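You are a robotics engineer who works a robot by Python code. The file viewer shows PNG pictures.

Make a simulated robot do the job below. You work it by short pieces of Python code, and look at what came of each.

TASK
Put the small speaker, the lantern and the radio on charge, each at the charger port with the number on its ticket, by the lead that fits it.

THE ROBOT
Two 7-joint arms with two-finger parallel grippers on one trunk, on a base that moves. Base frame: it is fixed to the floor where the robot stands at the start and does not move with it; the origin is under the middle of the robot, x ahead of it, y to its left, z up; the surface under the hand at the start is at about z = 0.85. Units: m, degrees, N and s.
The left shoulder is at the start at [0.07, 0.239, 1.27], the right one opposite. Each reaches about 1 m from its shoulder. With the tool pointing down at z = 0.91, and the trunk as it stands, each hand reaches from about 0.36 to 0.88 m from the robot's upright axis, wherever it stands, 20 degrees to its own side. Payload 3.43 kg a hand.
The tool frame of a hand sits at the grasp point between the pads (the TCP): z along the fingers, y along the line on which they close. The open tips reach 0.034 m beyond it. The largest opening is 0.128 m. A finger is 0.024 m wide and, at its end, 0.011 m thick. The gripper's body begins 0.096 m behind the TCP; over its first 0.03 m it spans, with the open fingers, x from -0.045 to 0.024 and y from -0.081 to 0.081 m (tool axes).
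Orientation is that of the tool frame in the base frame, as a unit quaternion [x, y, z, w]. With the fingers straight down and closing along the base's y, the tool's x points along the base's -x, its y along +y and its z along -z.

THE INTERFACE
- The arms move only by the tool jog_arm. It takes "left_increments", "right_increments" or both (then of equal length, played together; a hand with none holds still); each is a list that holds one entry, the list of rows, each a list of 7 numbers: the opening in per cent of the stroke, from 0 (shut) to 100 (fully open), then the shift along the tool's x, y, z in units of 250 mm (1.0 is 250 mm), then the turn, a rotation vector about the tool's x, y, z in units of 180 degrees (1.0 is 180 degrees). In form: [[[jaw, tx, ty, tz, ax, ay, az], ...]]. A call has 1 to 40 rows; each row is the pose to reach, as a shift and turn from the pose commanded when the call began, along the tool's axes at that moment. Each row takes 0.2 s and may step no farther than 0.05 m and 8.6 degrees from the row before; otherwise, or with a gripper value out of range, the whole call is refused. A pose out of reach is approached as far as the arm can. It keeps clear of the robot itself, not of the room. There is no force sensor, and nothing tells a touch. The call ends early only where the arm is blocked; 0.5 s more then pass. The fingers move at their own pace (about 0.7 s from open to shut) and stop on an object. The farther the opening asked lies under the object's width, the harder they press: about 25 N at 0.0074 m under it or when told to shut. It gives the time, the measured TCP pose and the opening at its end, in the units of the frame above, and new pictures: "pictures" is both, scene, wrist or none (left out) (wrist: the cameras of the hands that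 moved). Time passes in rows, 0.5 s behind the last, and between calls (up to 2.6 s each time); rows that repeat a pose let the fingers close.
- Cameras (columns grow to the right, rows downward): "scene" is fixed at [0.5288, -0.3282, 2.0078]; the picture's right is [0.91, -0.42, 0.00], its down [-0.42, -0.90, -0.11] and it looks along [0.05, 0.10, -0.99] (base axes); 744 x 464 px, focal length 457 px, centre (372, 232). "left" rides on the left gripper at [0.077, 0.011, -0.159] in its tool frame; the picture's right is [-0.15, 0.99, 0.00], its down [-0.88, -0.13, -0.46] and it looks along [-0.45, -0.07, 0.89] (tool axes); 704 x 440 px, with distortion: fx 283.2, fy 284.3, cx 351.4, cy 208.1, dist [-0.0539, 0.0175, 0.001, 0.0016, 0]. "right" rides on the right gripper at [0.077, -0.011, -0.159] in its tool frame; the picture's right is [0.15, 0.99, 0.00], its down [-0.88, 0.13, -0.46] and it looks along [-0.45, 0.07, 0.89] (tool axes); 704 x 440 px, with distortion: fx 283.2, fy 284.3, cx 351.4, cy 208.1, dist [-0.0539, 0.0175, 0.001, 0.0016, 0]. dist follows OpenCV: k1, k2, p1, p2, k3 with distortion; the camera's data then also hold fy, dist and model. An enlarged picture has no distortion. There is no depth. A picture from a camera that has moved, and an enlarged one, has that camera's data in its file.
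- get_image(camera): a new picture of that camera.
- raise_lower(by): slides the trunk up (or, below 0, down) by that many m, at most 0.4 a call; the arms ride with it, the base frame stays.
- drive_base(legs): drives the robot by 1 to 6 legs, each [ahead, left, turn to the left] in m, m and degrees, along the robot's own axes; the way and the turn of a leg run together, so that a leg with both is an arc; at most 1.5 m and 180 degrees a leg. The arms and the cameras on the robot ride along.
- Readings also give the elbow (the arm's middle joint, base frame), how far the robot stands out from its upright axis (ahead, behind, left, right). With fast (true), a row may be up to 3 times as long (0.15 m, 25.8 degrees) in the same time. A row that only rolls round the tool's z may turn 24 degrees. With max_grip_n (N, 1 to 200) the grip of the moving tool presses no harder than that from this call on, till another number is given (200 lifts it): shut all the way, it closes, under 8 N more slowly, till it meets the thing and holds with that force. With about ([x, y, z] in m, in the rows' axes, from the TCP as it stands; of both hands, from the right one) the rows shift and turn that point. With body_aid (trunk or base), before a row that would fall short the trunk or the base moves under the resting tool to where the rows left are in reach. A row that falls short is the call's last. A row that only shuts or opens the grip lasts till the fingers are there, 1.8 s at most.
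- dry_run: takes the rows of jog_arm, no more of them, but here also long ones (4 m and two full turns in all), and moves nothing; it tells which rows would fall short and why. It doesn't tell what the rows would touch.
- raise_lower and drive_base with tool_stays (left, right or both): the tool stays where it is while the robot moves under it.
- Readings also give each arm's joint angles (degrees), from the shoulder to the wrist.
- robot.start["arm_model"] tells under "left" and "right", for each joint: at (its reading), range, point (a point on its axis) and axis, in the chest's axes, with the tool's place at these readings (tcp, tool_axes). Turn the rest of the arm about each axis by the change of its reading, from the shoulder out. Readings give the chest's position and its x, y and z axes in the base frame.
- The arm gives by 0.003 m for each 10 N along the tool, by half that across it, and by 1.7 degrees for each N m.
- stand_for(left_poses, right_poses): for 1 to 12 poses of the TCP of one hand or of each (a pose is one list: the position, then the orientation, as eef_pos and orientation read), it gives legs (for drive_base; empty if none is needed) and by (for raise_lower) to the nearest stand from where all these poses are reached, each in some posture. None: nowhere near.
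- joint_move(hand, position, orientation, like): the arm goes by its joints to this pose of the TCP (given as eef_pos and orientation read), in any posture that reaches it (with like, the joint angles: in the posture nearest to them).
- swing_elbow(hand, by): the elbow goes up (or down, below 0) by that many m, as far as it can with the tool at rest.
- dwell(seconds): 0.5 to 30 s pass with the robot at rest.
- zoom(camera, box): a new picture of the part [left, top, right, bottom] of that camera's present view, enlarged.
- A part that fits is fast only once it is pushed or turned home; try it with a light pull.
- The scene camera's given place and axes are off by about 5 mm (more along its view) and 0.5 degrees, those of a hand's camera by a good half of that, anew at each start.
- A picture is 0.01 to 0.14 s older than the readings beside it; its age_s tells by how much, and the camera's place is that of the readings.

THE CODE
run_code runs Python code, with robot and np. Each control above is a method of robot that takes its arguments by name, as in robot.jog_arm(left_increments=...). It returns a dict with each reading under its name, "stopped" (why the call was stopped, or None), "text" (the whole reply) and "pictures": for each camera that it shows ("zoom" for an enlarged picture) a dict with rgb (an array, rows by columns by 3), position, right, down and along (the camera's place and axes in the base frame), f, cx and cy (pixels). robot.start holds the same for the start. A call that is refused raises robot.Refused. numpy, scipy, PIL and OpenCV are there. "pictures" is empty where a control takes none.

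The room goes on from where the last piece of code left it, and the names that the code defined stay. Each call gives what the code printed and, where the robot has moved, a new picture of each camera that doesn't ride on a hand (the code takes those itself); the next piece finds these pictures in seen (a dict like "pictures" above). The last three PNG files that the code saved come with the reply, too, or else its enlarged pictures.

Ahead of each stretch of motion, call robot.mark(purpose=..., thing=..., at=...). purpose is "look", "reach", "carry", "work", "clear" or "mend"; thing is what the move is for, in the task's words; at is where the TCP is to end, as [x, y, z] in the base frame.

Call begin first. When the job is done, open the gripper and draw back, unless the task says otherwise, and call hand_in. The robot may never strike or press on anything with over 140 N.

Request:
begin()

```text
The code runs in /workdir/runs/start0.
clock: 0.0
left_eef_pos: [0.5785, 0.1676, 1.1532]
left_orientation: [-0.001, 1.0, 0.001, -0.001]
left_grip_width: 0.128
left_joint angles: [98.9, 36.3, -83.1, 104.9, -80.0, 99.8, -110.0]
left_elbow: [0.4301, 0.4648, 1.3269]
right_eef_pos: [0.5805, -0.2958, 1.2316]
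right_orientation: [-0.001, 1.0, 0.0, 0.0]
right_grip_width: 0.1281
right_joint angles: [97.1, 46.7, -68.4, 100.1, -79.8, 115.2, -123.4]
right_elbow: [0.3823, -0.5269, 1.3213]
trunk travel left (down, up): [-0.75, 0.19]
robot x, y, heading: [0.0006, 0.0035, -0.1]
stands out: [0.637, 0.299, 0.538, 0.614]
chest position: [0.0069, 0.0001, 1.2697]
chest axes: [[1.0, 0.0, -0.0044], [0.0, 1.0, 0.0004], [0.0044, -0.0004, 1.0]]
at 0 s; pictures: scene
```

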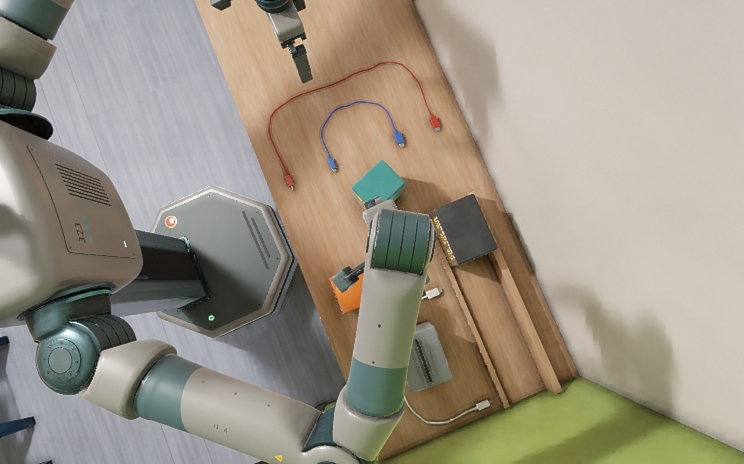

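```python
from PIL import Image
import cv2, json
print(robot.start.keys())
for k,v in robot.start.items():
    if k not in('pictures','text'): print(k,v)
def save(p,n): Image.fromarray(p['rgb']).save(n)
L=robot.get_image(camera='left'); R=robot.get_image(camera='right')
for r in (L,R):
    for k,p in r['pictures'].items():
        print(k,{a:b for a,b in p.items() if a!='rgb'}); save(p,k+'.png')
```

```text
dict_keys(['stopped', 'text', 'clock', 'left_eef_pos', 'left_orientation', 'left_grip_width', 'left_joint angles', 'left_elbow', 'right_eef_pos', 'right_orientation', 'right_grip_width', 'right_joint angles', 'right_elbow', 'trunk travel left (down, up)', 'robot x, y, heading', 'stands out', 'chest position', 'chest axes', 'pictures', 'arm_model'])
stopped None
clock 0.0
left_eef_pos [0.5785, 0.1676, 1.1532]
left_orientation [-0.001, 1.0, 0.001, -0.001]
left_grip_width 0.128
left_joint angles [98.9, 36.3, -83.1, 104.9, -80.0, 99.8, -110.0]
left_elbow [0.4301, 0.4648, 1.3269]
right_eef_pos [0.5805, -0.2958, 1.2316]
right_orientation [-0.001, 1.0, 0.0, 0.0]
right_grip_width 0.1281
right_joint angles [97.1, 46.7, -68.4, 100.1, -79.8, 115.2, -123.4]
right_elbow [0.3823, -0.5269, 1.3213]
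trunk travel left (down, up) [-0.75, 0.19]
robot x, y, heading [0.0006, 0.0035, -0.1]
stands out [0.637, 0.299, 0.538, 0.614]
chest position [0.0069, 0.0001, 1.2697]
chest axes [[1.0, 0.0, -0.0044], [0.0, 1.0, 0.0004], [0.0044, -0.0004, 1.0]]
arm_model {'left': {'at': [98.87, 36.25, -83.08, 104.89, -80.02, 99.75, -110.01], 'range': [[-66.0, 170.0], [-23.0, 147.0], [-147.0, 147.0], [2.0, 144.0], [-164.0, 164.0], [-115.0, 115.0], [-172.0, 172.0]], 'point': [[0.0645, 0.1638, 0.0006], [0.0645, 0.24, 0.0005], [0.1668, 0.316, 0.0169], [0.4239, 0.4672, 0.0621], [0.49, 0.3794, 0.0865], [0.5672, 0.1676, 0.1259], [0.5676, 0.1676, 0.0709]], 'axis': [[0.0, -1.0, 0.0004], [-0.1585, 0.0004, 0.9874], [-0.7962, -0.5914, -0.1276], [0.2276, -0.0975, -0.9688], [-0.3371, 0.9256, -0.1724], [0.9392, 0.3434, 0.0072], [-0.0078, 0.0004, 1.0]], 'slides': [False, False, False, False, False, False, False], 'tcp': [0.569, 0.1675, -0.11], 'tool_axes': [[-1.0, -0.0013, -0.0078], [-0.0013, 1.0, -0.0004], [0.0078, -0.0004, -1.0]]}, 'right': {'at': [97.15, 46.68, -68.38, 100.07, -79.81, 115.23, -123.39], 'range': [[-66.0, 170.0], [-23.0, 147.0], [-147.0, 147.0], [2.0, 144.0], [-164.0, 164.0], [-115.0, 115.0], [-172.0, 172.0]], 'point': [[0.0645, -0.1628, 0.0007], [0.0645, -0.2389, 0.0007], [0.1519, -0.3324, 0.0121], [0.3763, -0.5297, 0.0535], [0.455, -0.4681, 0.1052], [0.5683, -0.2952, 0.2035], [0.5687, -0.2952, 0.1485]], 'axis': [[0.0, -1.0, 0.0004], [0.1288, -0.0004, -0.9917], [0.6804, -0.7275, 0.0886], [-0.3855, -0.2524, 0.8875], [0.4948, 0.7554, 0.4297], [-0.8348, 0.5506, -0.0067], [0.0077, -0.0005, -1.0]], 'slides': [False, False, False, False, False, False, False], 'tcp': [0.5701, -0.2953, -0.0325], 'tool_axes': [[-1.0, 0.0003, -0.0077], [0.0003, 1.0, -0.0005], [0.0077, -0.0005, -1.0]]}}
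left {'position': array([0.5017, 0.1762, 1.3119]), 'right': array([0.1455, 0.9893, 0.0013]), 'down': array([ 0.881 , -0.1302,  0.4549]), 'along': array([ 0.4502, -0.065 , -0.8906]), 'f': 283.2, 'cx': 351.4, 'cy': 208.1, 'fy': 284.3, 'dist': array([-0.0539,  0.0175,  0.001 ,  0.0016,  0.    ]), 'model': 'radial', 'age_s': 0.027}
right {'position': array([ 0.5026, -0.3088,  1.3898]), 'right': array([-1.472e-01,  9.891e-01,  6.000e-04]), 'down': array([0.8811, 0.1309, 0.4544]), 'along': array([ 0.4493,  0.0674, -0.8908]), 'f': 283.2, 'cx': 351.4, 'cy': 208.1, 'fy': 284.3, 'dist': array([-0.0539,  0.0175,  0.001 ,  0.0016,  0.    ]), 'model': 'radial', 'age_s': 0.028}
at 0 s; pictures: left.png, right.png
```

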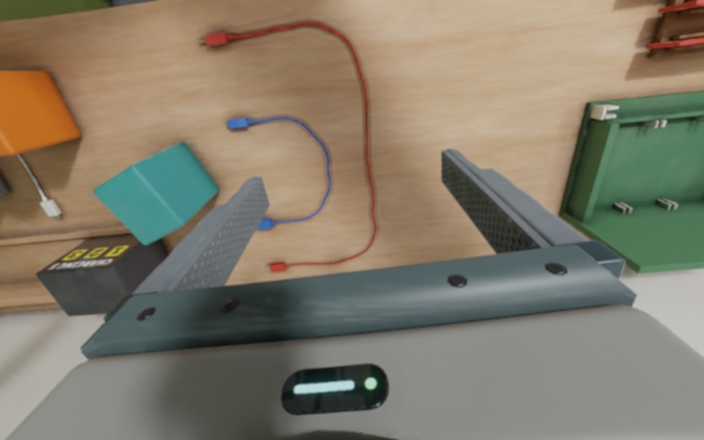

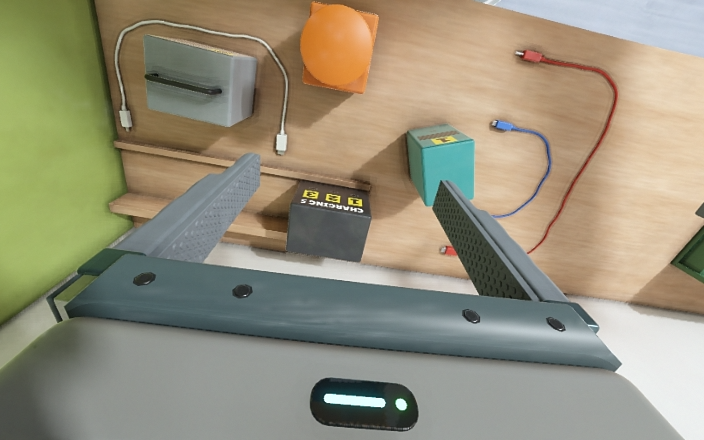

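```python
def zm(cam,box,name,rot=False):
    r=robot.zoom(camera=cam,box=box); p=r['pictures']['zoom']
    im=p['rgb']
    if rot: im=im[::-1,::-1]
    Image.fromarray(np.ascontiguousarray(im)).save(name)
    return p
z1=zm('right',[270,150,390,270],'z1.png',True)
z2=zm('right',[390,100,520,220],'z2.png',True)
z3=zm('right',[100,0,400,170],'z3.png',True)
print({a:b for a,b in z1.items() if a!='rgb'}, z1['rgb'].shape)
```

```text
{'position': array([ 0.5026, -0.3088,  1.3898]), 'right': array([-1.472e-01,  9.891e-01,  6.000e-04]), 'down': array([0.8811, 0.1309, 0.4544]), 'along': array([ 0.4493,  0.0674, -0.8908]), 'f': 1038.7, 'cx': 431.4, 'cy': 214.0, 'age_s': 0.028} (442, 704, 3)
at 0 s; pictures: z1.png, z2.png, z3.png
```

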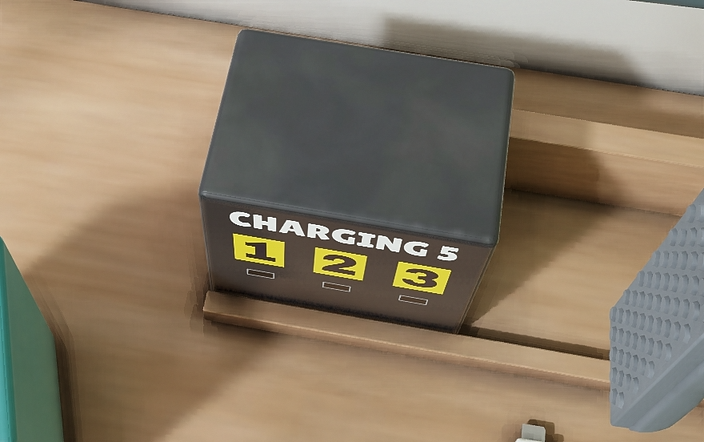

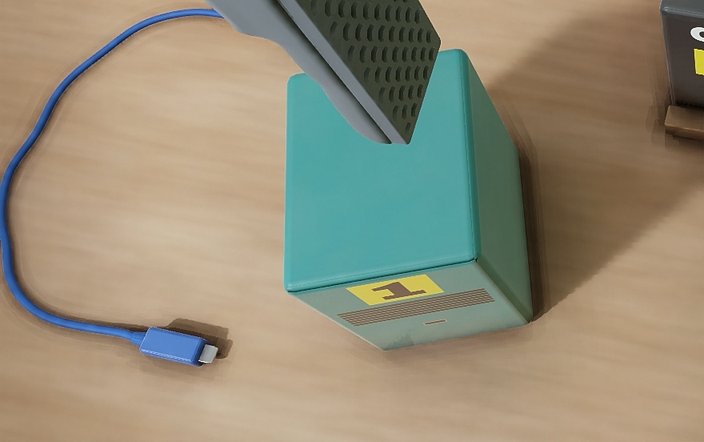

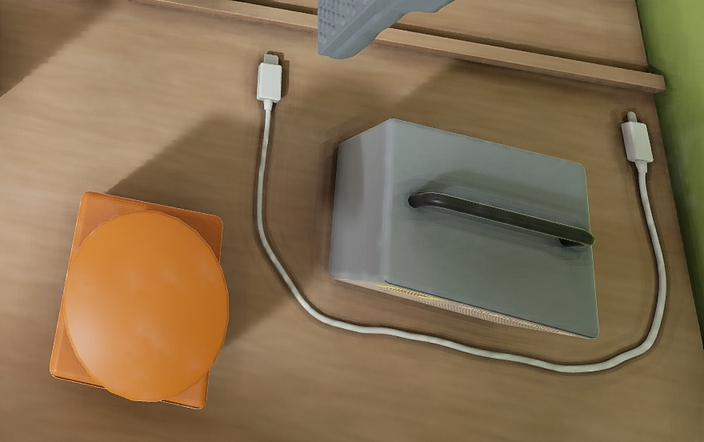

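```python
def zmm(cam,box):
    return robot.zoom(camera=cam,box=box)['pictures']['zoom']
def tile(ps,name,rot=False,cols=2):
    ims=[(p['rgb'][::-1,::-1] if rot else p['rgb']) for p in ps]
    h=max(i.shape[0] for i in ims); w=max(i.shape[1] for i in ims)
    rows=(len(ims)+cols-1)//cols
    out=np.zeros((rows*h,cols*w,3),np.uint8)
    for k,i in enumerate(ims):
        out[(k//cols)*h:(k//cols)*h+i.shape[0],(k%cols)*w:(k%cols)*w+i.shape[1]]=i
    Image.fromarray(out).save(name)
def bx(c,r,w=30): return [c-w*1.6,r-w,c+w*1.6,r+w]
tile([zmm('right',bx(*c,w=22)) for c in [(125,120),(281,143),(503,125),(530,56)]],'z1.png')
tile([zmm('scene',bx(*c,w=25)) for c in [(290,182),(333,163),(400,139),(436,122),(433,293),(483,405)]],'z2.png')
tile([zmm('scene',b) for b in [[320,140,540,290],[300,230,560,440]]],'z3.png')
```

```text
at 0 s; pictures: z1.png, z2.png, z3.png
```

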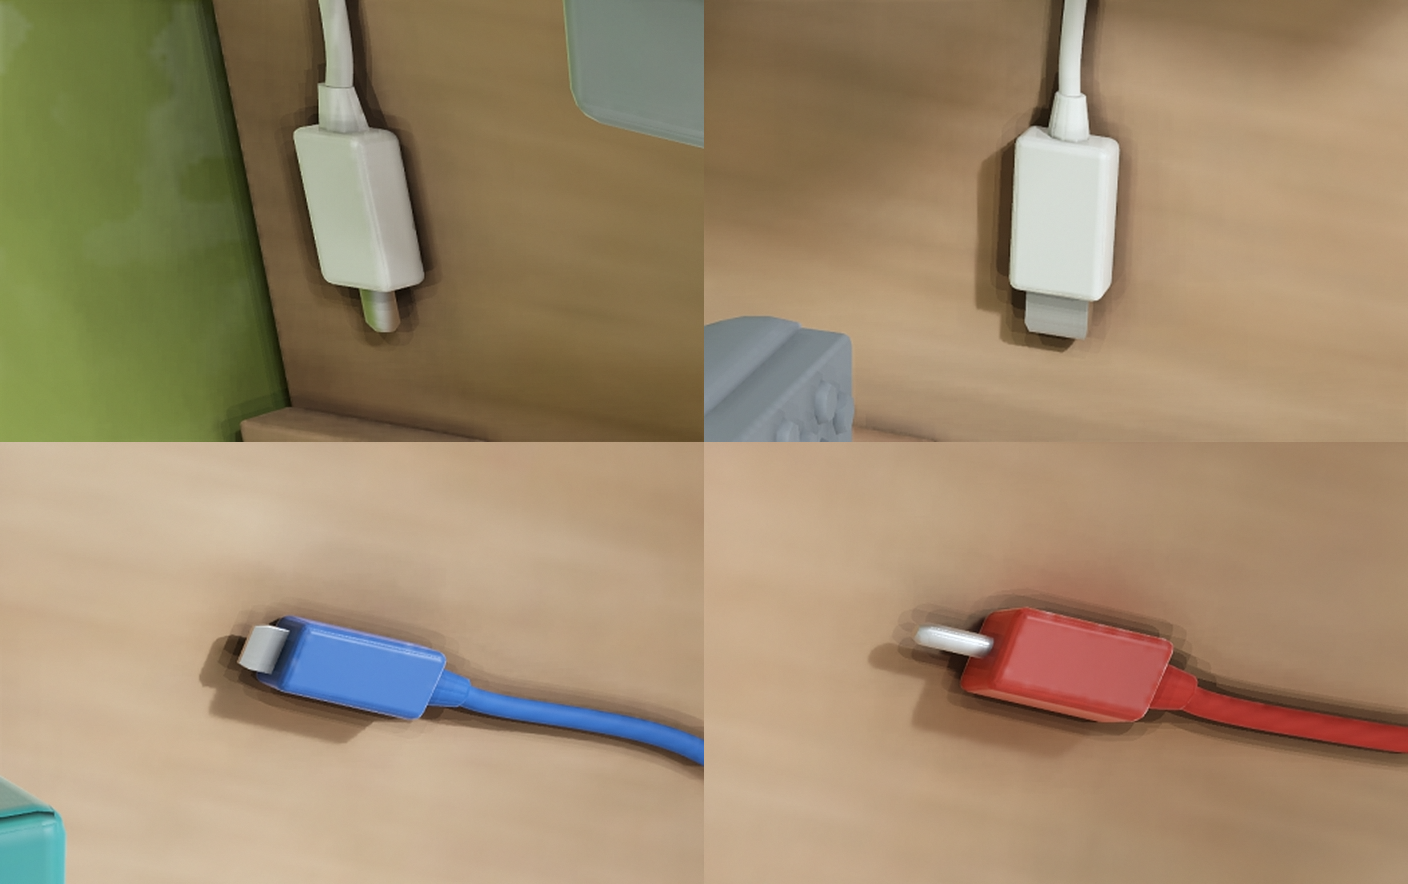

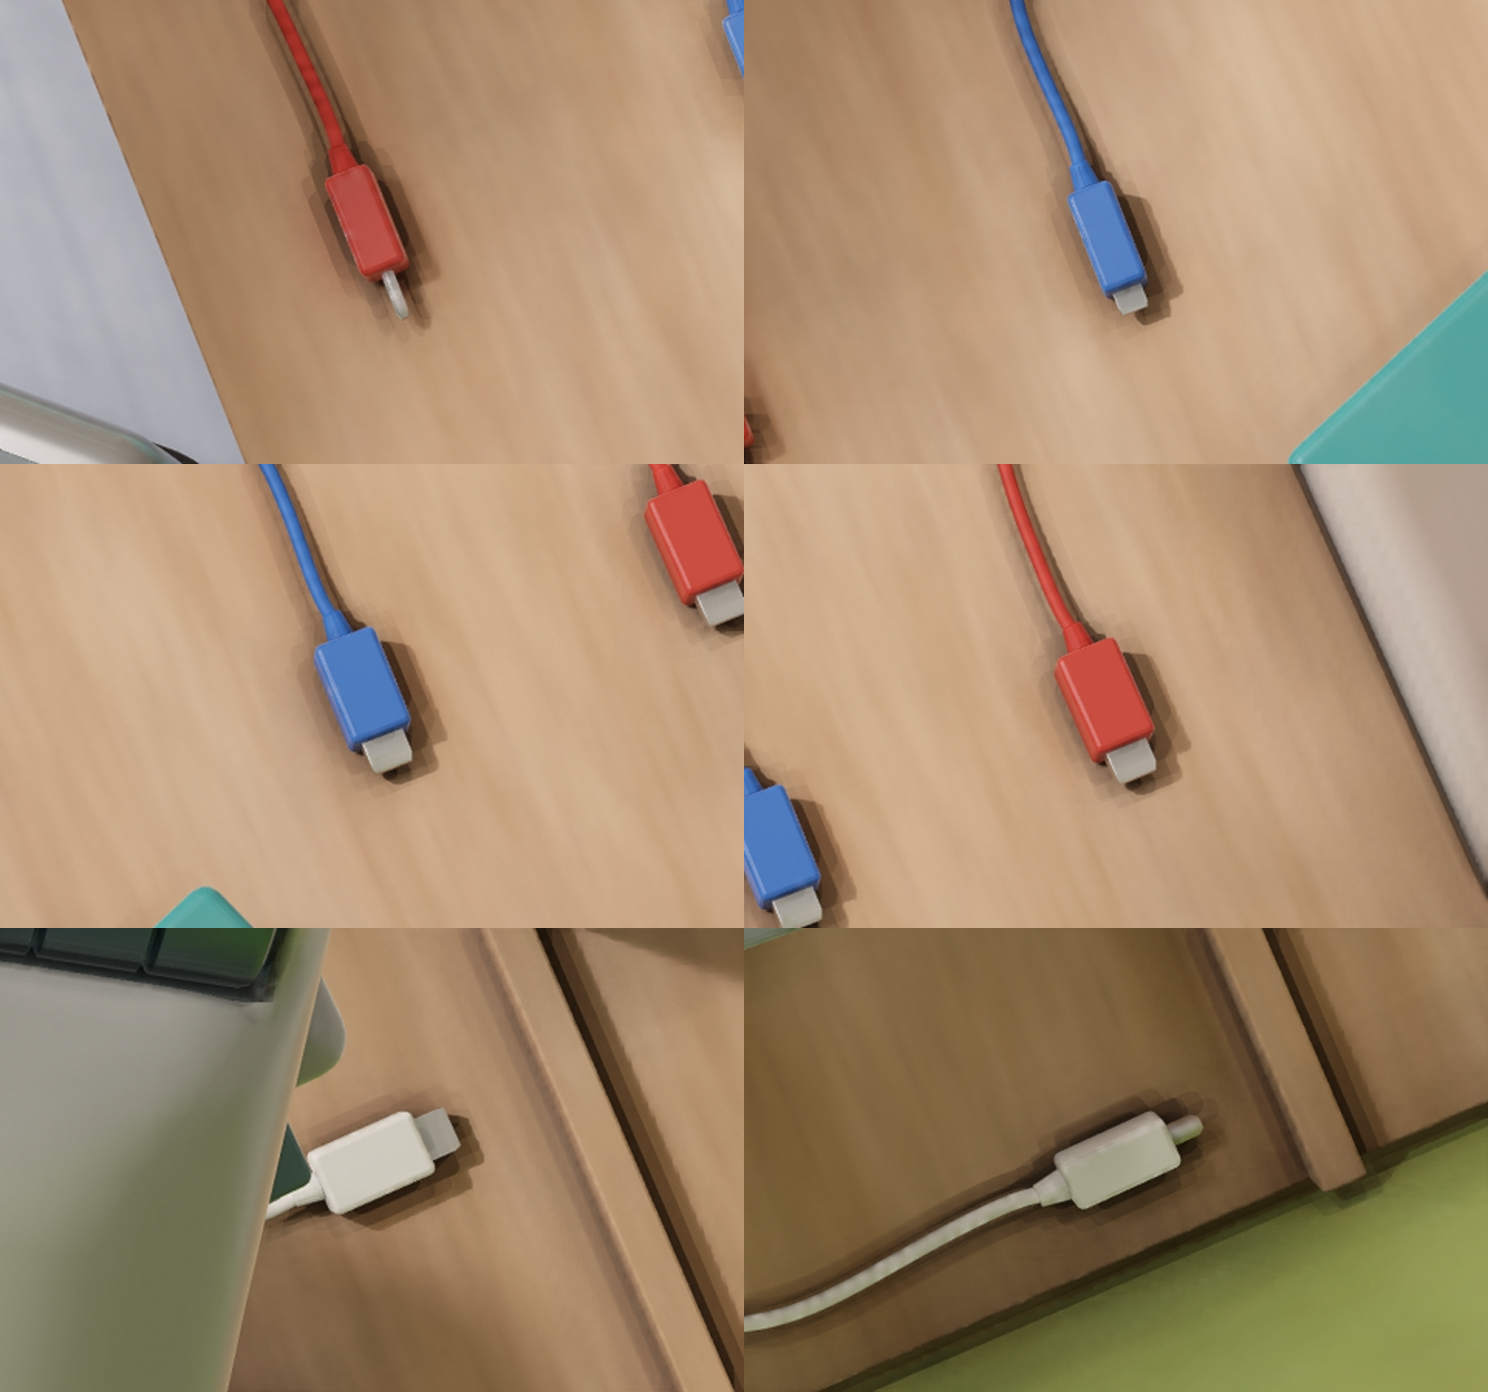

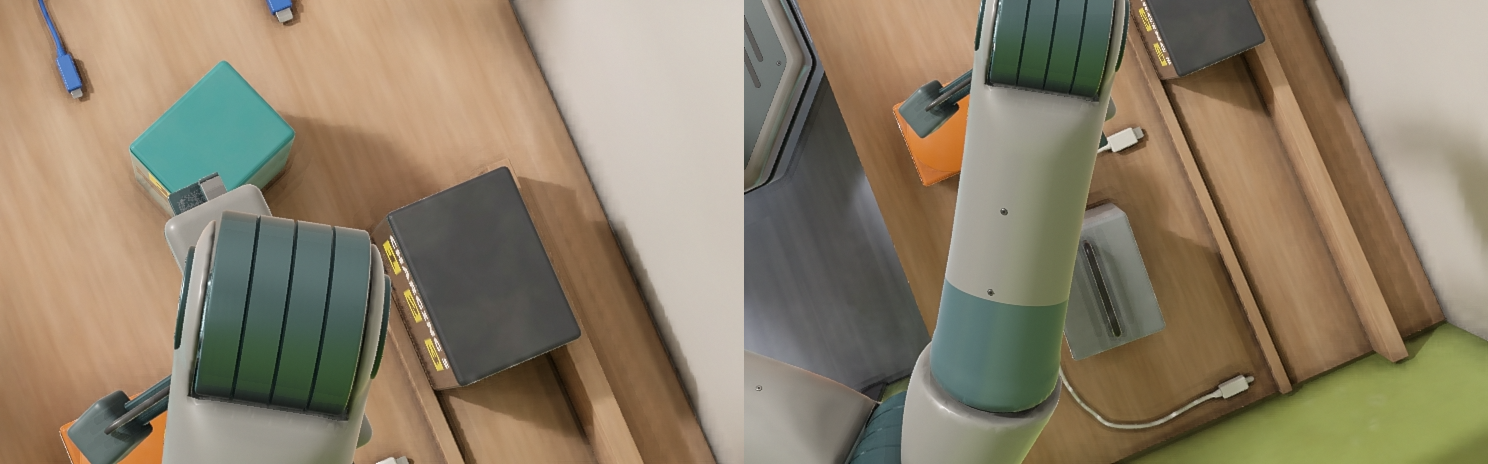

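```python
from scipy.spatial.transform import Rotation as Rot
def ray(p,c,r):
    fy=p.get('fy',p['f'])
    if 'dist' in p and p['dist'] is not None:
        K=np.array([[p['f'],0,p['cx']],[0,fy,p['cy']],[0,0,1]])
        u=cv2.undistortPoints(np.array([[[c,r]]],float),K,np.array(p['dist'],float))[0,0]
    else: u=np.array([(c-p['cx'])/p['f'],(r-p['cy'])/fy])
    d=np.array(p['along'])+u[0]*np.array(p['right'])+u[1]*np.array(p['down'])
    return np.array(p['position'],float),d/np.linalg.norm(d)
def onz(p,c,r,z):
    o,d=ray(p,c,r); return o+d*(z-o[2])/d[2]
def onplane(p,c,r,P,n):
    o,d=ray(p,c,r); return o+d*np.dot(P-o,n)/np.dot(d,n)
def tri(obs):
    A=np.zeros((3,3));b=np.zeros(3);rs=[ray(*o) for o in obs]
    for o,d in rs:
        M=np.eye(3)-np.outer(d,d);A+=M;b+=M@o
    x=np.linalg.solve(A,b)
    return x,[round(float(np.linalg.norm(np.cross(x-o,d)))*1000,1) for o,d in rs]
def proj(p,X):
    v=np.array(X,float)-np.array(p['position'])
    x,y,z=v@np.array(p['right']),v@np.array(p['down']),v@np.array(p['along'])
    if 'dist' in p and p['dist'] is not None:
        K=np.array([[p['f'],0,p['cx']],[0,p['fy'],p['cy']],[0,0,1]])
        return cv2.projectPoints(np.array([[x,y,z]]),np.zeros(3),np.zeros(3),K,np.array(p['dist'],float))[0][0,0]
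    return np.array([p['cx']+p['f']*x/z,p['cy']+p['f']*y/z])
np.set_printoptions(precision=4,suppress=True,linewidth=150)
S0=robot.start['pictures']['scene']; L0=L['pictures']['left']; R0=R['pictures']['right']
print(S0['position'],S0['right'],S0['down'],S0['along'])
print('red pin body',tri([(S0,289.5,181),(L0,217,39),(R0,531,56)]))
print('blue small body',tri([(S0,332.5,163.5),(L0,238,124),(R0,504,125.5)]))
print('blue big',tri([(S0,399,138.5),(L0,265,224)]))
print('red big',tri([(S0,435,122),(L0,278,267),(R0,449,250)]))
print('white big',tri([(S0,433,293),(L0,50,208),(R0,281,143)]))
print('white pin',tri([(S0,483,405),(R0,125,118)]))
pl=[zmm('left',b) for b in [[20,200,200,330],[80,130,240,260],[0,50,140,230],[190,20,300,140]]]
tile(pl,'z1.png',True)
```

```text
[ 0.5288 -0.3282  2.0078] [ 0.9076 -0.4197  0.    ] [-0.4172 -0.9022 -0.1098] [ 0.0461  0.0997 -0.994 ]
red pin body (array([ 0.4414, -0.0065,  0.8552]), [4.5, 2.8, 2.5])
blue small body (array([ 0.5601, -0.0117,  0.8586]), [4.7, 2.9, 2.0])
blue big (array([ 0.7456, -0.0217,  0.8543]), [3.3, 3.3])
red big (array([ 0.8501, -0.0243,  0.8506]), [6.5, 4.0, 2.9])
white big (array([ 0.6524, -0.4186,  0.8578]), [4.6, 4.8, 2.9])
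white pin (array([ 0.6462, -0.7079,  0.8671]), [2.5, 2.5])
at 0 s; pictures: z1.png
```

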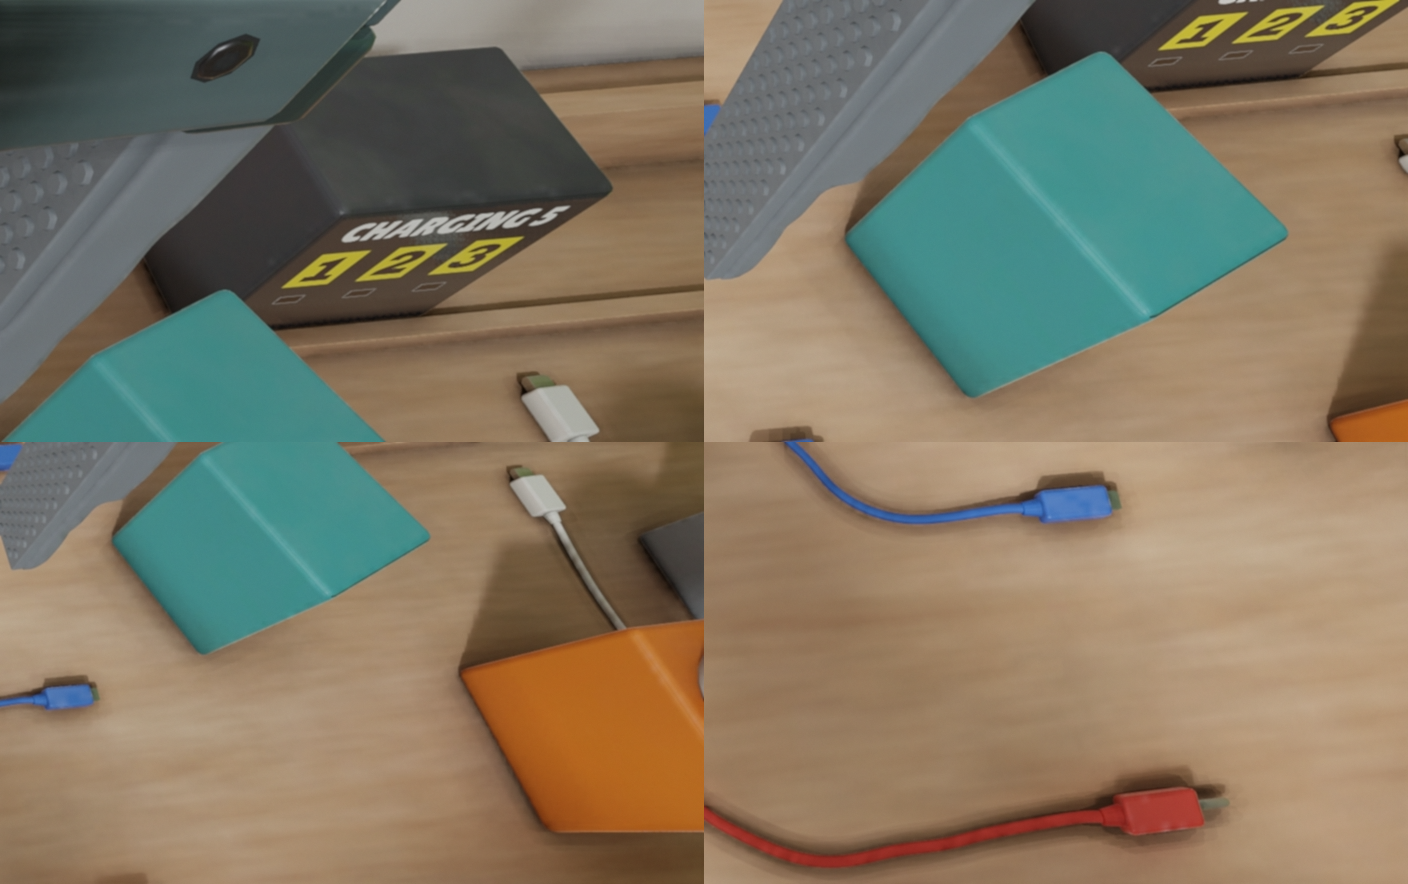

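```python
sA=zmm('scene',[340,150,520,270]); save(sA,'z1.png')
rA=zmm('right',[270,110,490,270]); save(rA,'z2.png')
lA=zmm('left',[20,130,240,330]); save(lA,'z3.png')
```

```text
at 0 s; pictures: z1.png, z2.png, z3.png
```

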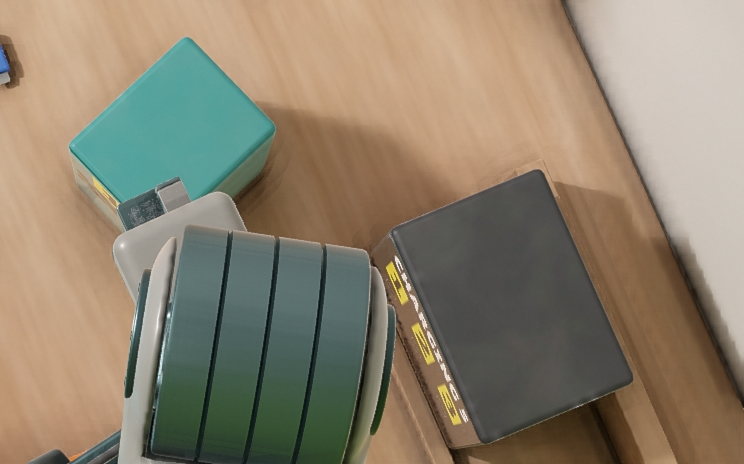

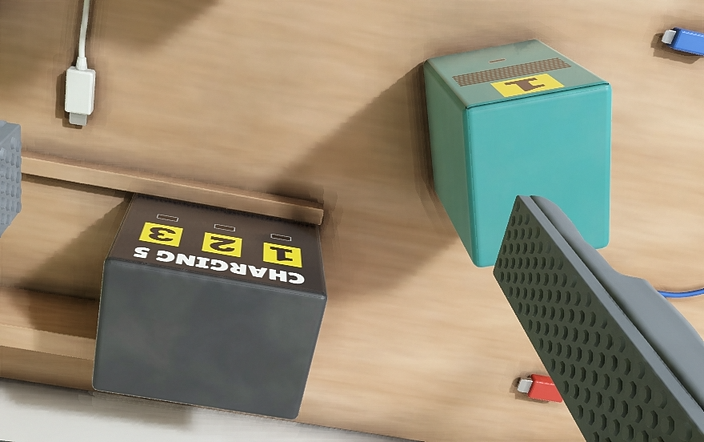

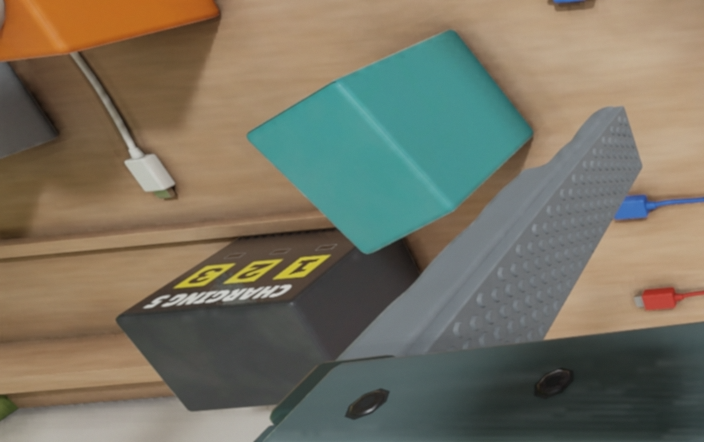

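```python
print('chg FL',tri([(sA,391,229),(rA,326,296),(lA,298,299)]))
print('chg FR',tri([(sA,481,444),(rA,104,259),(lA,117,319)]))
print('chg BR',tri([(sA,635,379),(rA,93,391),(lA,188,410)]))
print('chg BL',tri([(sA,541,168),(rA,298,418)]))
for n,a,b in [('p1',(281,237),(326,247)),('p2',(224,227),(282,251)),('p3',(167,217),(237,257))]:
    print(n,tri([(rA,*a),(lA,*b)]))
print('spk FL',tri([(sA,69,148),(rA,611,84),(lA,337,81)]))
print('spk BL',tri([(sA,187,36),(rA,608,246),(lA,453,210)]))
print('spk BR',tri([(sA,277,126),(rA,473,267),(lA,364,254)]))
print('spk FR',tri([(rA,465,108),(lA,247,135)]))
print('spk FL bottom',tri([(rA,538,39),(lA,453,29)]))
tile([zmm('right',b) for b in [[290,-0,400,100],[130,20,270,130],[150,25,240,70]]]+[zmm('scene',[320,250,400,320])],'z1.png')
```

```text
chg FL (array([ 0.7289, -0.239 ,  0.9629]), [3.7, 1.9, 4.0])
chg FR (array([ 0.7221, -0.3769,  0.9666]), [3.0, 2.5, 1.9])
chg BR (array([ 0.8185, -0.3802,  0.969 ]), [4.3, 1.9, 5.2])
chg BL (array([ 0.8312, -0.2409,  0.9574]), [0.6, 0.6])
p1 (array([ 0.7231, -0.2693,  0.8939]), [1.7, 1.7])
p2 (array([ 0.7223, -0.3099,  0.8921]), [1.6, 1.6])
p3 (array([ 0.7213, -0.35  ,  0.8924]), [0.7, 0.7])
spk FL (array([ 0.5735, -0.1146,  0.9767]), [3.2, 0.5, 2.9])
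spk BL (array([ 0.6656, -0.0834,  0.9772]), [3.7, 0.9, 3.0])
spk BR (array([ 0.6906, -0.157 ,  0.9768]), [5.1, 2.1, 3.9])
spk FR (array([ 0.5965, -0.1885,  0.9748]), [1.3, 1.3])
spk FL bottom (array([ 0.5718, -0.1156,  0.8505]), [1.1, 1.1])
at 0 s; pictures: z1.png
```

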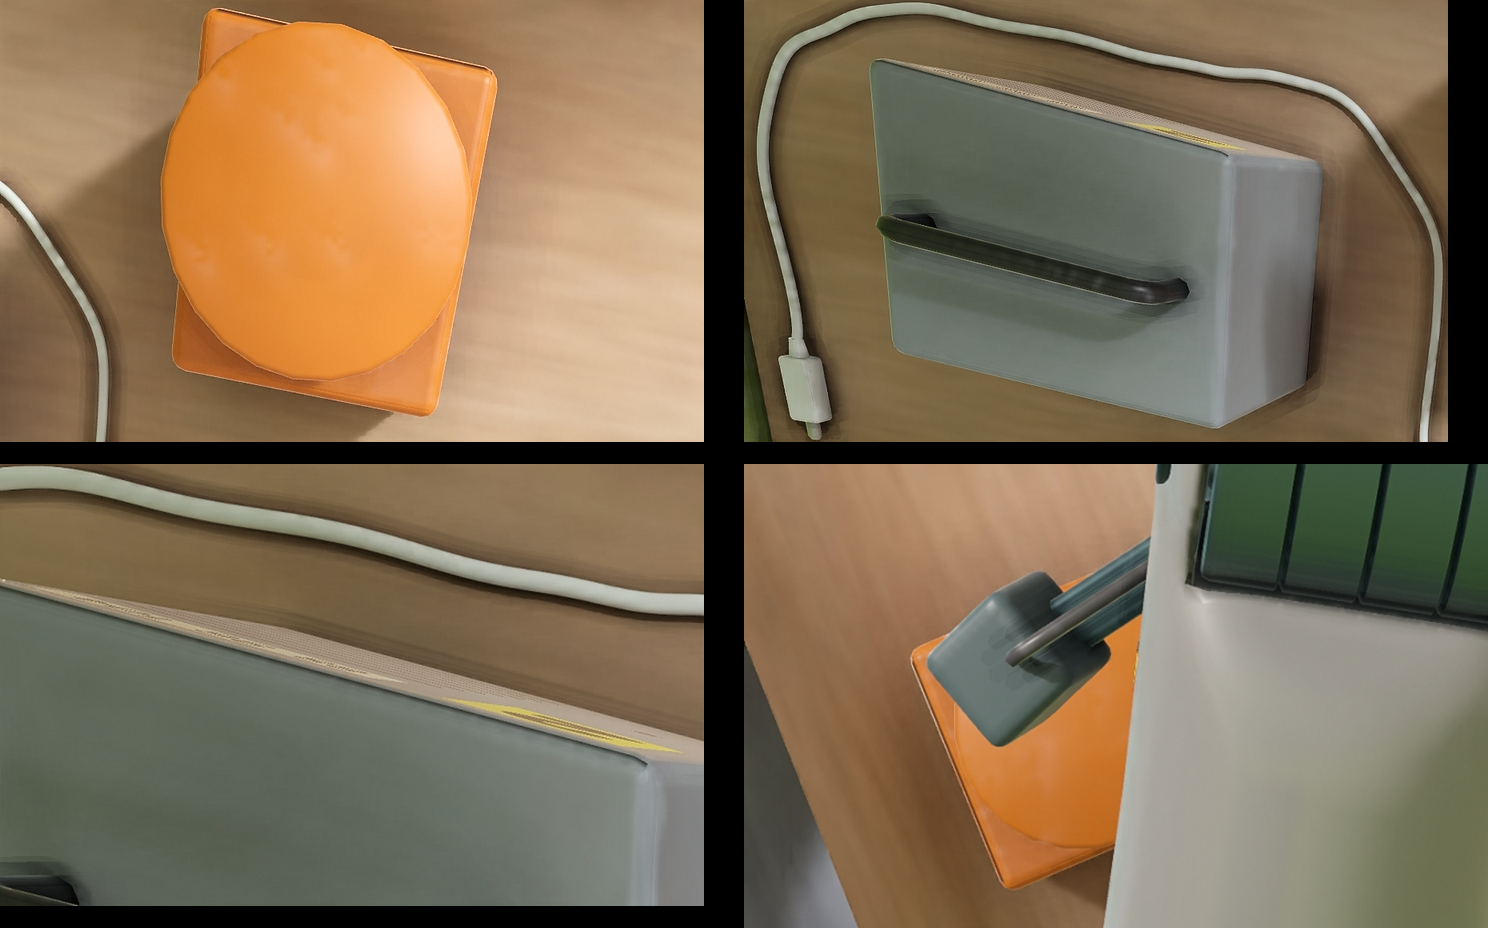

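```python
rB=zmm('right',[90,0,420,190]); save(rB,'z1.png')
lB=zmm('left',[0,0,260,230]); save(lB,'z2.png')
sB=zmm('scene',[310,250,600,464]); save(sB,'z3.png')
for n,c in [('edge1',(200,10)),('edge2',(330,320)),('wall1',(412,0)),('wall2',(578,376)),('wallR',(400,455)),('rail f',(505,406)),('rail b',(557,390))]:
    print(n,onz(S0,*c,0.85))
def plen(pts,p,z=0.853):
    X=np.array([onz(p,*c,z) for c in pts]); return np.linalg.norm(np.diff(X,axis=0),axis=1).sum()
print('red',plen([(287,174),(280,158),(272,138),(270,122),(277,108),(295,97),(320,88),(345,78),(368,68),(385,63),(400,64),(413,74),(423,92),(432,114)],S0))
print('blue',plen([(330,155),(324,143),(322,130),(328,117),(340,107),(357,102),(373,103),(386,110),(392,121),(396,131)],S0))
print('white',plen([(124,108),(119,80),(116,55),(122,33),(137,23),(160,22),(190,28),(220,34),(250,38),(268,48),(283,70),(287,95),(283,132)],R0))
```

```text
edge1 [0.4145 0.5285 0.85  ]
edge2 [ 0.3946 -0.3687  0.85  ]
wall1 [0.9452 0.3148 0.85  ]
wall2 [ 0.8933 -0.749   0.85  ]
wallR [ 0.4162 -0.7331  0.85  ]
rail f [ 0.698  -0.7374  0.85  ]
rail b [ 0.831 -0.757  0.85 ]
red 0.7035385562483639
blue 0.3407266457764656
white 0.5296878282496202
at 0 s; pictures: z1.png, z2.png, z3.png
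```

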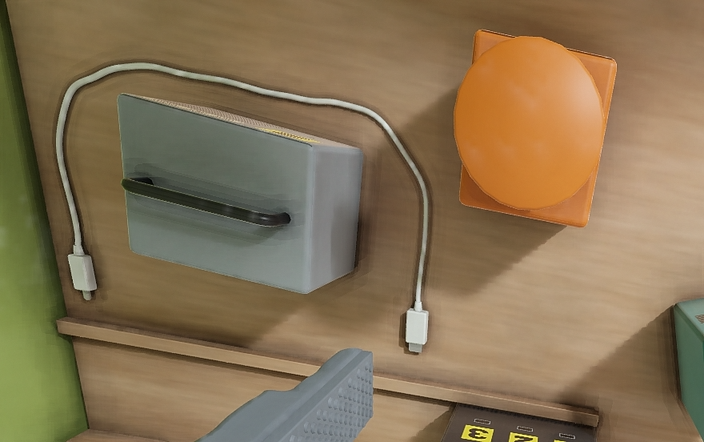

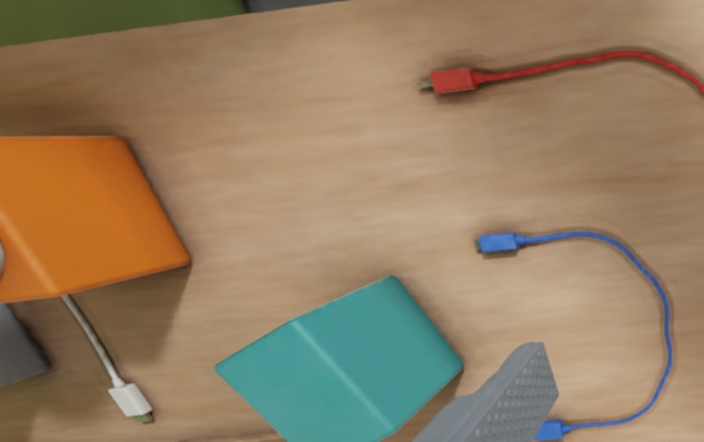

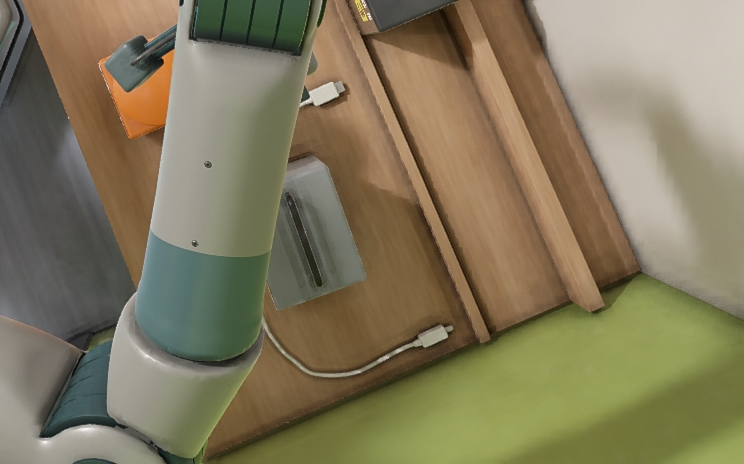

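```python
print('lan FL top',tri([(sB,97,62),(rB,618,59)]))
print('lan FR top',tri([(sB,130,139),(rB,477,28)]))
print('lan BL top',tri([(rB,587,227),(lB,57,294)]))
print('lan FL bot',onz(lB,122,136,.85),'BL bot',onz(lB,191,264,.85))
print('rad BL top',tri([(sB,327,166),(rB,307,294)]))
print('rad BR top',tri([(sB,367,278),(rB,129,251)]))
print('rad FR top',tri([(sB,277,310),(rB,119,95)]))
print('rad FL bot',onz(rB,362,150,.85),'BL bot',onz(rB,355,270,.85),onz(lB,50,370,.85))
for z in (.94,.95,.96): print(z,onz(rB,314,144,z))
```

```text
lan FL top (array([ 0.4437, -0.2818,  0.9894]), [2.3, 2.3])
lan FR top (array([ 0.4434, -0.3637,  1.0029]), [0.6, 0.6])
lan BL top (array([ 0.5353, -0.2848,  0.9565]), [1.6, 1.6])
lan FL bot [ 0.4358 -0.2824  0.85  ] BL bot [ 0.5361 -0.2879  0.85  ]
rad BL top (array([ 0.6132, -0.4781,  0.959 ]), [2.0, 2.0])
rad BR top (array([ 0.6002, -0.595 ,  0.9679]), [2.5, 2.5])
rad FR top (array([ 0.5047, -0.5839,  0.969 ]), [1.0, 1.0])
rad FL bot [ 0.5146 -0.4718  0.85  ] BL bot [ 0.6114 -0.4787  0.85  ] [ 0.6098 -0.4821  0.85  ]
0.94 [ 0.5137 -0.477   0.94  ]
0.95 [ 0.5135 -0.4732  0.95  ]
0.96 [ 0.5132 -0.4695  0.96  ]
at 0 s; pictures: none, as the robot has not moved
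```

```python
rC=zmm('right',[0,60,240,330]); save(rC,'z1.png')
sC=zmm('scene',[480,320,744,464]); save(sC,'z2.png')
sD=zmm('scene',[190,0,370,110]); lC=zmm('left',[0,0,200,120]); tile([sD,lC],'z3.png')
```

```text
at 0 s; pictures: z1.png, z2.png, z3.png
```

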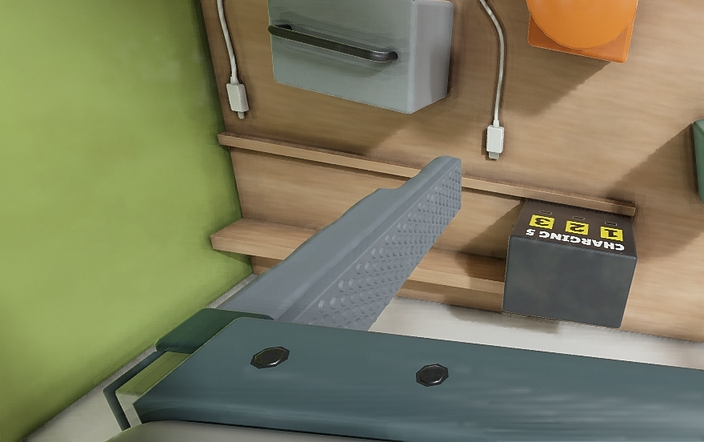

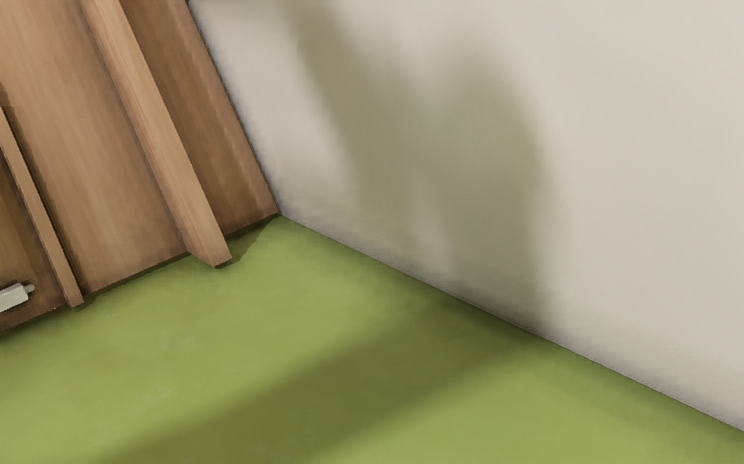

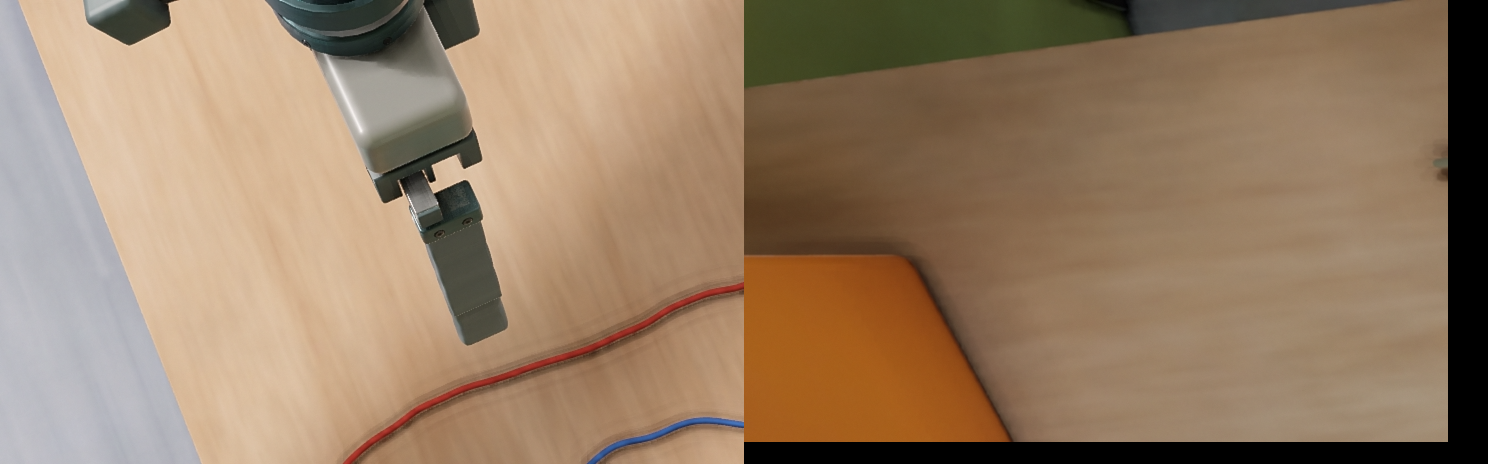

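```python
def vline(obs):
    A=[];b=[]
    for p,c,r in obs:
        o,d=ray(p,c,r); n=np.array([d[1],-d[0]]); n/=np.linalg.norm(n); A.append(n); b.append(n@o[:2])
    return np.linalg.lstsq(np.array(A),np.array(b),rcond=None)[0]
print('corner',vline([(sC,290,219),(sC,744,432),(rC,250,274),(rC,50,415)]))
for o in [(sC,290,219),(sC,744,432),(rC,250,274),(rC,50,415)]: print(ray(*o)[1][:2]/np.linalg.norm(ray(*o)[1][:2]))
print('table corner',tri([(sC,280,214),(rC,254,272)]))
print('front rail end',tri([(sC,83,304),(rC,219,144)]),tri([(sC,72,308),(rC,218,134)]))
print('rear rail end',tri([(sC,218,268),(rC,210,236)]),tri([(sC,232,262),(rC,213,249)]))
print('edge', onz(rC,200,0,.85),onz(rC,225,130,.85),onz(rC,240,210,.85), 'plug',onz(rC,237,97,.862))
# floor / wall boundary in left picture
print('floor-wall',onz(lC,1133-744,36,0.0),onz(lC,1130-744,5,0.0))
print(onz(L0,111,5,0))
# gripper body seen from the scene camera
for c in [(375,200),(482,160),(370,175),(468,345),(508,328),(130,44),(85,25),(170,22),(478,35)]:
    print(c,[onz(sD,*c,z)-np.array([0.5785,0.1676,1.1532]) for z in (1.12,1.25,1.31)])
```

```text
corner [ 0.8702 -0.7252]
[ 0.6582 -0.7529]
[ 0.6525 -0.7578]
[ 0.6605 -0.7509]
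[ 0.657  -0.7539]
table corner (array([ 0.8962, -0.7514,  0.8475]), [2.3, 2.3])
front rail end (array([ 0.7025, -0.7373,  0.8713]), [1.0, 1.0]) (array([ 0.6922, -0.7377,  0.8684]), [1.8, 1.8])
rear rail end (array([ 0.8111, -0.7481,  0.9033]), [2.5, 2.5]) (array([ 0.8243, -0.7456,  0.9084]), [0.4, 0.4])
edge [ 0.551  -0.7379  0.85  ] [ 0.6909 -0.7442  0.85  ] [ 0.7971 -0.7495  0.85  ] plug [ 0.6456 -0.7121  0.862 ]
floor-wall [ 0.1477 -0.7247  0.    ] [ 0.1206 -0.7125  0.    ]
[ 0.1399 -0.7275  0.    ]
(375, 200) [array([-0.0194,  0.0146, -0.0332]), array([-0.0238, -0.0601,  0.0968]), array([-0.0259, -0.0946,  0.1568])]
(482, 160) [array([ 0.0371,  0.0115, -0.0332]), array([ 0.0244, -0.0628,  0.0968]), array([ 0.0186, -0.0971,  0.1568])]
(370, 175) [array([-0.0164,  0.0276, -0.0332]), array([-0.0213, -0.049 ,  0.0968]), array([-0.0235, -0.0844,  0.1568])]
(468, 345) [array([-0.0079, -0.0732, -0.0332]), array([-0.014 , -0.1351,  0.0968]), array([-0.0169, -0.1636,  0.1568])]
(508, 328) [array([ 0.0134, -0.0735, -0.0332]), array([ 0.0042, -0.1353,  0.0968]), array([-0.0001, -0.1638,  0.1568])]
(130, 44) [array([-0.0977,  0.1413, -0.0332]), array([-0.0907,  0.048 ,  0.0968]), array([-0.0874,  0.0049,  0.1568])]
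(85, 25) [array([-0.1142,  0.16  , -0.0332]), array([-0.1048,  0.064 ,  0.0968]), array([-0.1004,  0.0197,  0.1568])]
(170, 22) [array([-0.075 ,  0.1437, -0.0332]), array([-0.0713,  0.05  ,  0.0968]), array([-0.0696,  0.0068,  0.1568])]
(478, 35) [array([ 0.0621,  0.0727, -0.0332]), array([ 0.0457, -0.0106,  0.0968]), array([ 0.0382, -0.049 ,  0.1568])]
at 0 s; pictures: none, as the robot has not moved
```

```python
from scipy.optimize import least_squares
from scipy.spatial.transform import Slerp
AM=robot.start['arm_model']
st=dict(robot.start)
def upd(r):
    for k,v in r.items():
        if k not in('pictures',): st[k]=v
    return r
def pose(h): return np.array(st[h+'_eef_pos'],float),Rot.from_quat(st[h+'_orientation'])
def fk(h,q,chest=None):
    m=AM[h]; R=np.eye(3); t=np.zeros(3); pts=[]
    for i in range(7):
        p=np.array(m['point'][i]); a=np.array(m['axis'][i]); a=a/np.linalg.norm(a)
        pts.append(R@p+t)
        Ri=Rot.from_rotvec(a*np.radians(q[i]-m['at'][i])).as_matrix()
        t=R@(p-Ri@p)+t; R=R@Ri
    C=np.array(st['chest axes']).T; c=np.array(st['chest position']) if chest is None else np.array(chest)
    T=np.array(m['tool_axes']).T
    return c+C@(R@np.array(m['tcp'])+t), Rot.from_matrix(C@R@T), [c+C@p for p in pts]
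def ik(h,P,Rr,q0=None,chest=None,w=2e-4):
    if q0 is None: q0=np.array(st[h+'_joint angles'])
    rg=np.array(AM[h]['range']); q0=np.clip(q0,rg[:,0]+.01,rg[:,1]-.01)
    def f(q):
        p,r,_=fk(h,q,chest); return np.r_[p-P,0.3*(r*Rr.inv()).as_rotvec(),w*np.radians(q-q0)*10]
    s=least_squares(f,q0,bounds=(rg[:,0],rg[:,1]))
    p,r,pts=fk(h,s.x,chest)
    return s.x,np.linalg.norm(p-P),np.degrees((r*Rr.inv()).magnitude()),pts
RD=Rot.from_quat([0,1,0,0])
def ori(yaw,tilt=0,roll=0):
    # plug heading yaw; fingers lean forward by tilt; roll about the heading
    return Rot.from_euler('z',yaw,degrees=True)*Rot.from_euler('x',roll,degrees=True)*Rot.from_euler('y',-tilt,degrees=True)*RD
print(ori(0,25).as_matrix())
tests=[('blue small',(0.56,0.0,0.885),ori(-90,20)),('speaker',(0.555,-0.16,0.92),ori(18,20)),('blue big',(0.746,-0.02,0.885),ori(-90,8)),
('port1',(0.70,-0.269,0.92),ori(-2,8)),('red pin',(0.44,0.0,0.885),ori(-90,25)),('lantern',(0.385,-0.32,0.92),ori(-2,25)),('radio',(0.46,-0.53,0.92),ori(-5,20)),
('red big',(0.85,-0.02,0.885),ori(-90,8)),('white big',(0.65,-0.42,0.885),ori(0,8)),('white pin',(0.635,-0.70,0.885),ori(0,20,-18))]
for h in('right','left'):
    for n,P,Rr in tests:
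        q,e,a,pts=ik(h,np.array(P),Rr); print(h,n,q.round(0),round(e,3),round(a,1),'elbow',pts[3].round(2))
```

```text
[[-0.9063  0.      0.4226]
 [ 0.      1.      0.    ]
 [-0.4226  0.     -0.9063]]
right blue small [  65.    5.  -81.   86. -120.  114.  -13.] 0.0 0.0 elbow [ 0.46 -0.24  1.09]
right speaker [  66.   43.  -81.  123. -127.   83. -119.] 0.0 0.0 elbow [ 0.38 -0.51  1.14]
right blue big [  75.   -1.  -84.   43. -110.   89.  -45.] 0.0 0.0 elbow [ 0.49 -0.2   1.17]
right port1 [  73.   39.  -81.   86. -109.   82. -132.] 0.0 0.0 elbow [ 0.41 -0.49  1.17]
right red pin [  68.    4.  -93.  104. -108.  115.   11.] 0.0 0.0 elbow [ 0.47 -0.24  1.11]
right lantern [  55.   74.  -85.  144. -140.   75. -102.] 0.036 3.7 elbow [ 0.2  -0.64  1.19]
right radio [  72.   91.  -94.  121. -117.   56. -135.] 0.0 0.0 elbow [ 0.1  -0.67  1.26]
right red big [  79.  -13.  -89.   10. -104.   77.  -65.] 0.041 5.9 elbow [ 0.47 -0.11  1.19]
right white big [  68.   56.  -81.   89. -106.   75. -146.] 0.0 0.0 elbow [ 0.32 -0.57  1.18]
right white pin [  68.   70.  -87.   76. -116.   54. -166.] 0.0 0.0 elbow [ 0.23 -0.63  1.21]
left blue small [ 109.    6. -147.  107.  -93.   13. -172.] 0.012 4.2 elbow [0.49 0.27 1.38]
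left speaker [  80.   -8.  -98.   87. -118.   91.  -65.] 0.0 0.0 elbow [0.48 0.15 1.19]
left blue big [ 105.   -2. -147.   85.  -91.   23. -172.] 0.056 19.6 elbow [0.49 0.21 1.35]
left port1 [  79.  -23.  -90.   36. -107.   76. -121.] 0.029 4.2 elbow [0.45 0.04 1.19]
left red pin [  78.   30. -106.  123. -115.   53. -172.] 0.0 0.0 elbow [0.45 0.43 1.18]
left lantern [  58.  -23.  -90.   93. -145.  106.  -77.] 0.027 4.0 elbow [0.4  0.04 1.07]
left radio [  66.  -23.  -90.   76. -135.   74.  -88.] 0.146 20.6 elbow [0.42 0.04 1.11]
left red big [ 100.   -2. -147.   74.  -95.   22. -172.] 0.084 27.5 elbow [0.5  0.21 1.32]
left white big [  73.  -23.  -90.   50. -115.   69. -105.] 0.104 14.3 elbow [0.44 0.04 1.16]
left white pin [  65.  -23.  -90.   58. -137.   42.  -89.] 0.268 24.9 elbow [0.42 0.04 1.11]
at 0 s; pictures: none, as the robot has not moved
```

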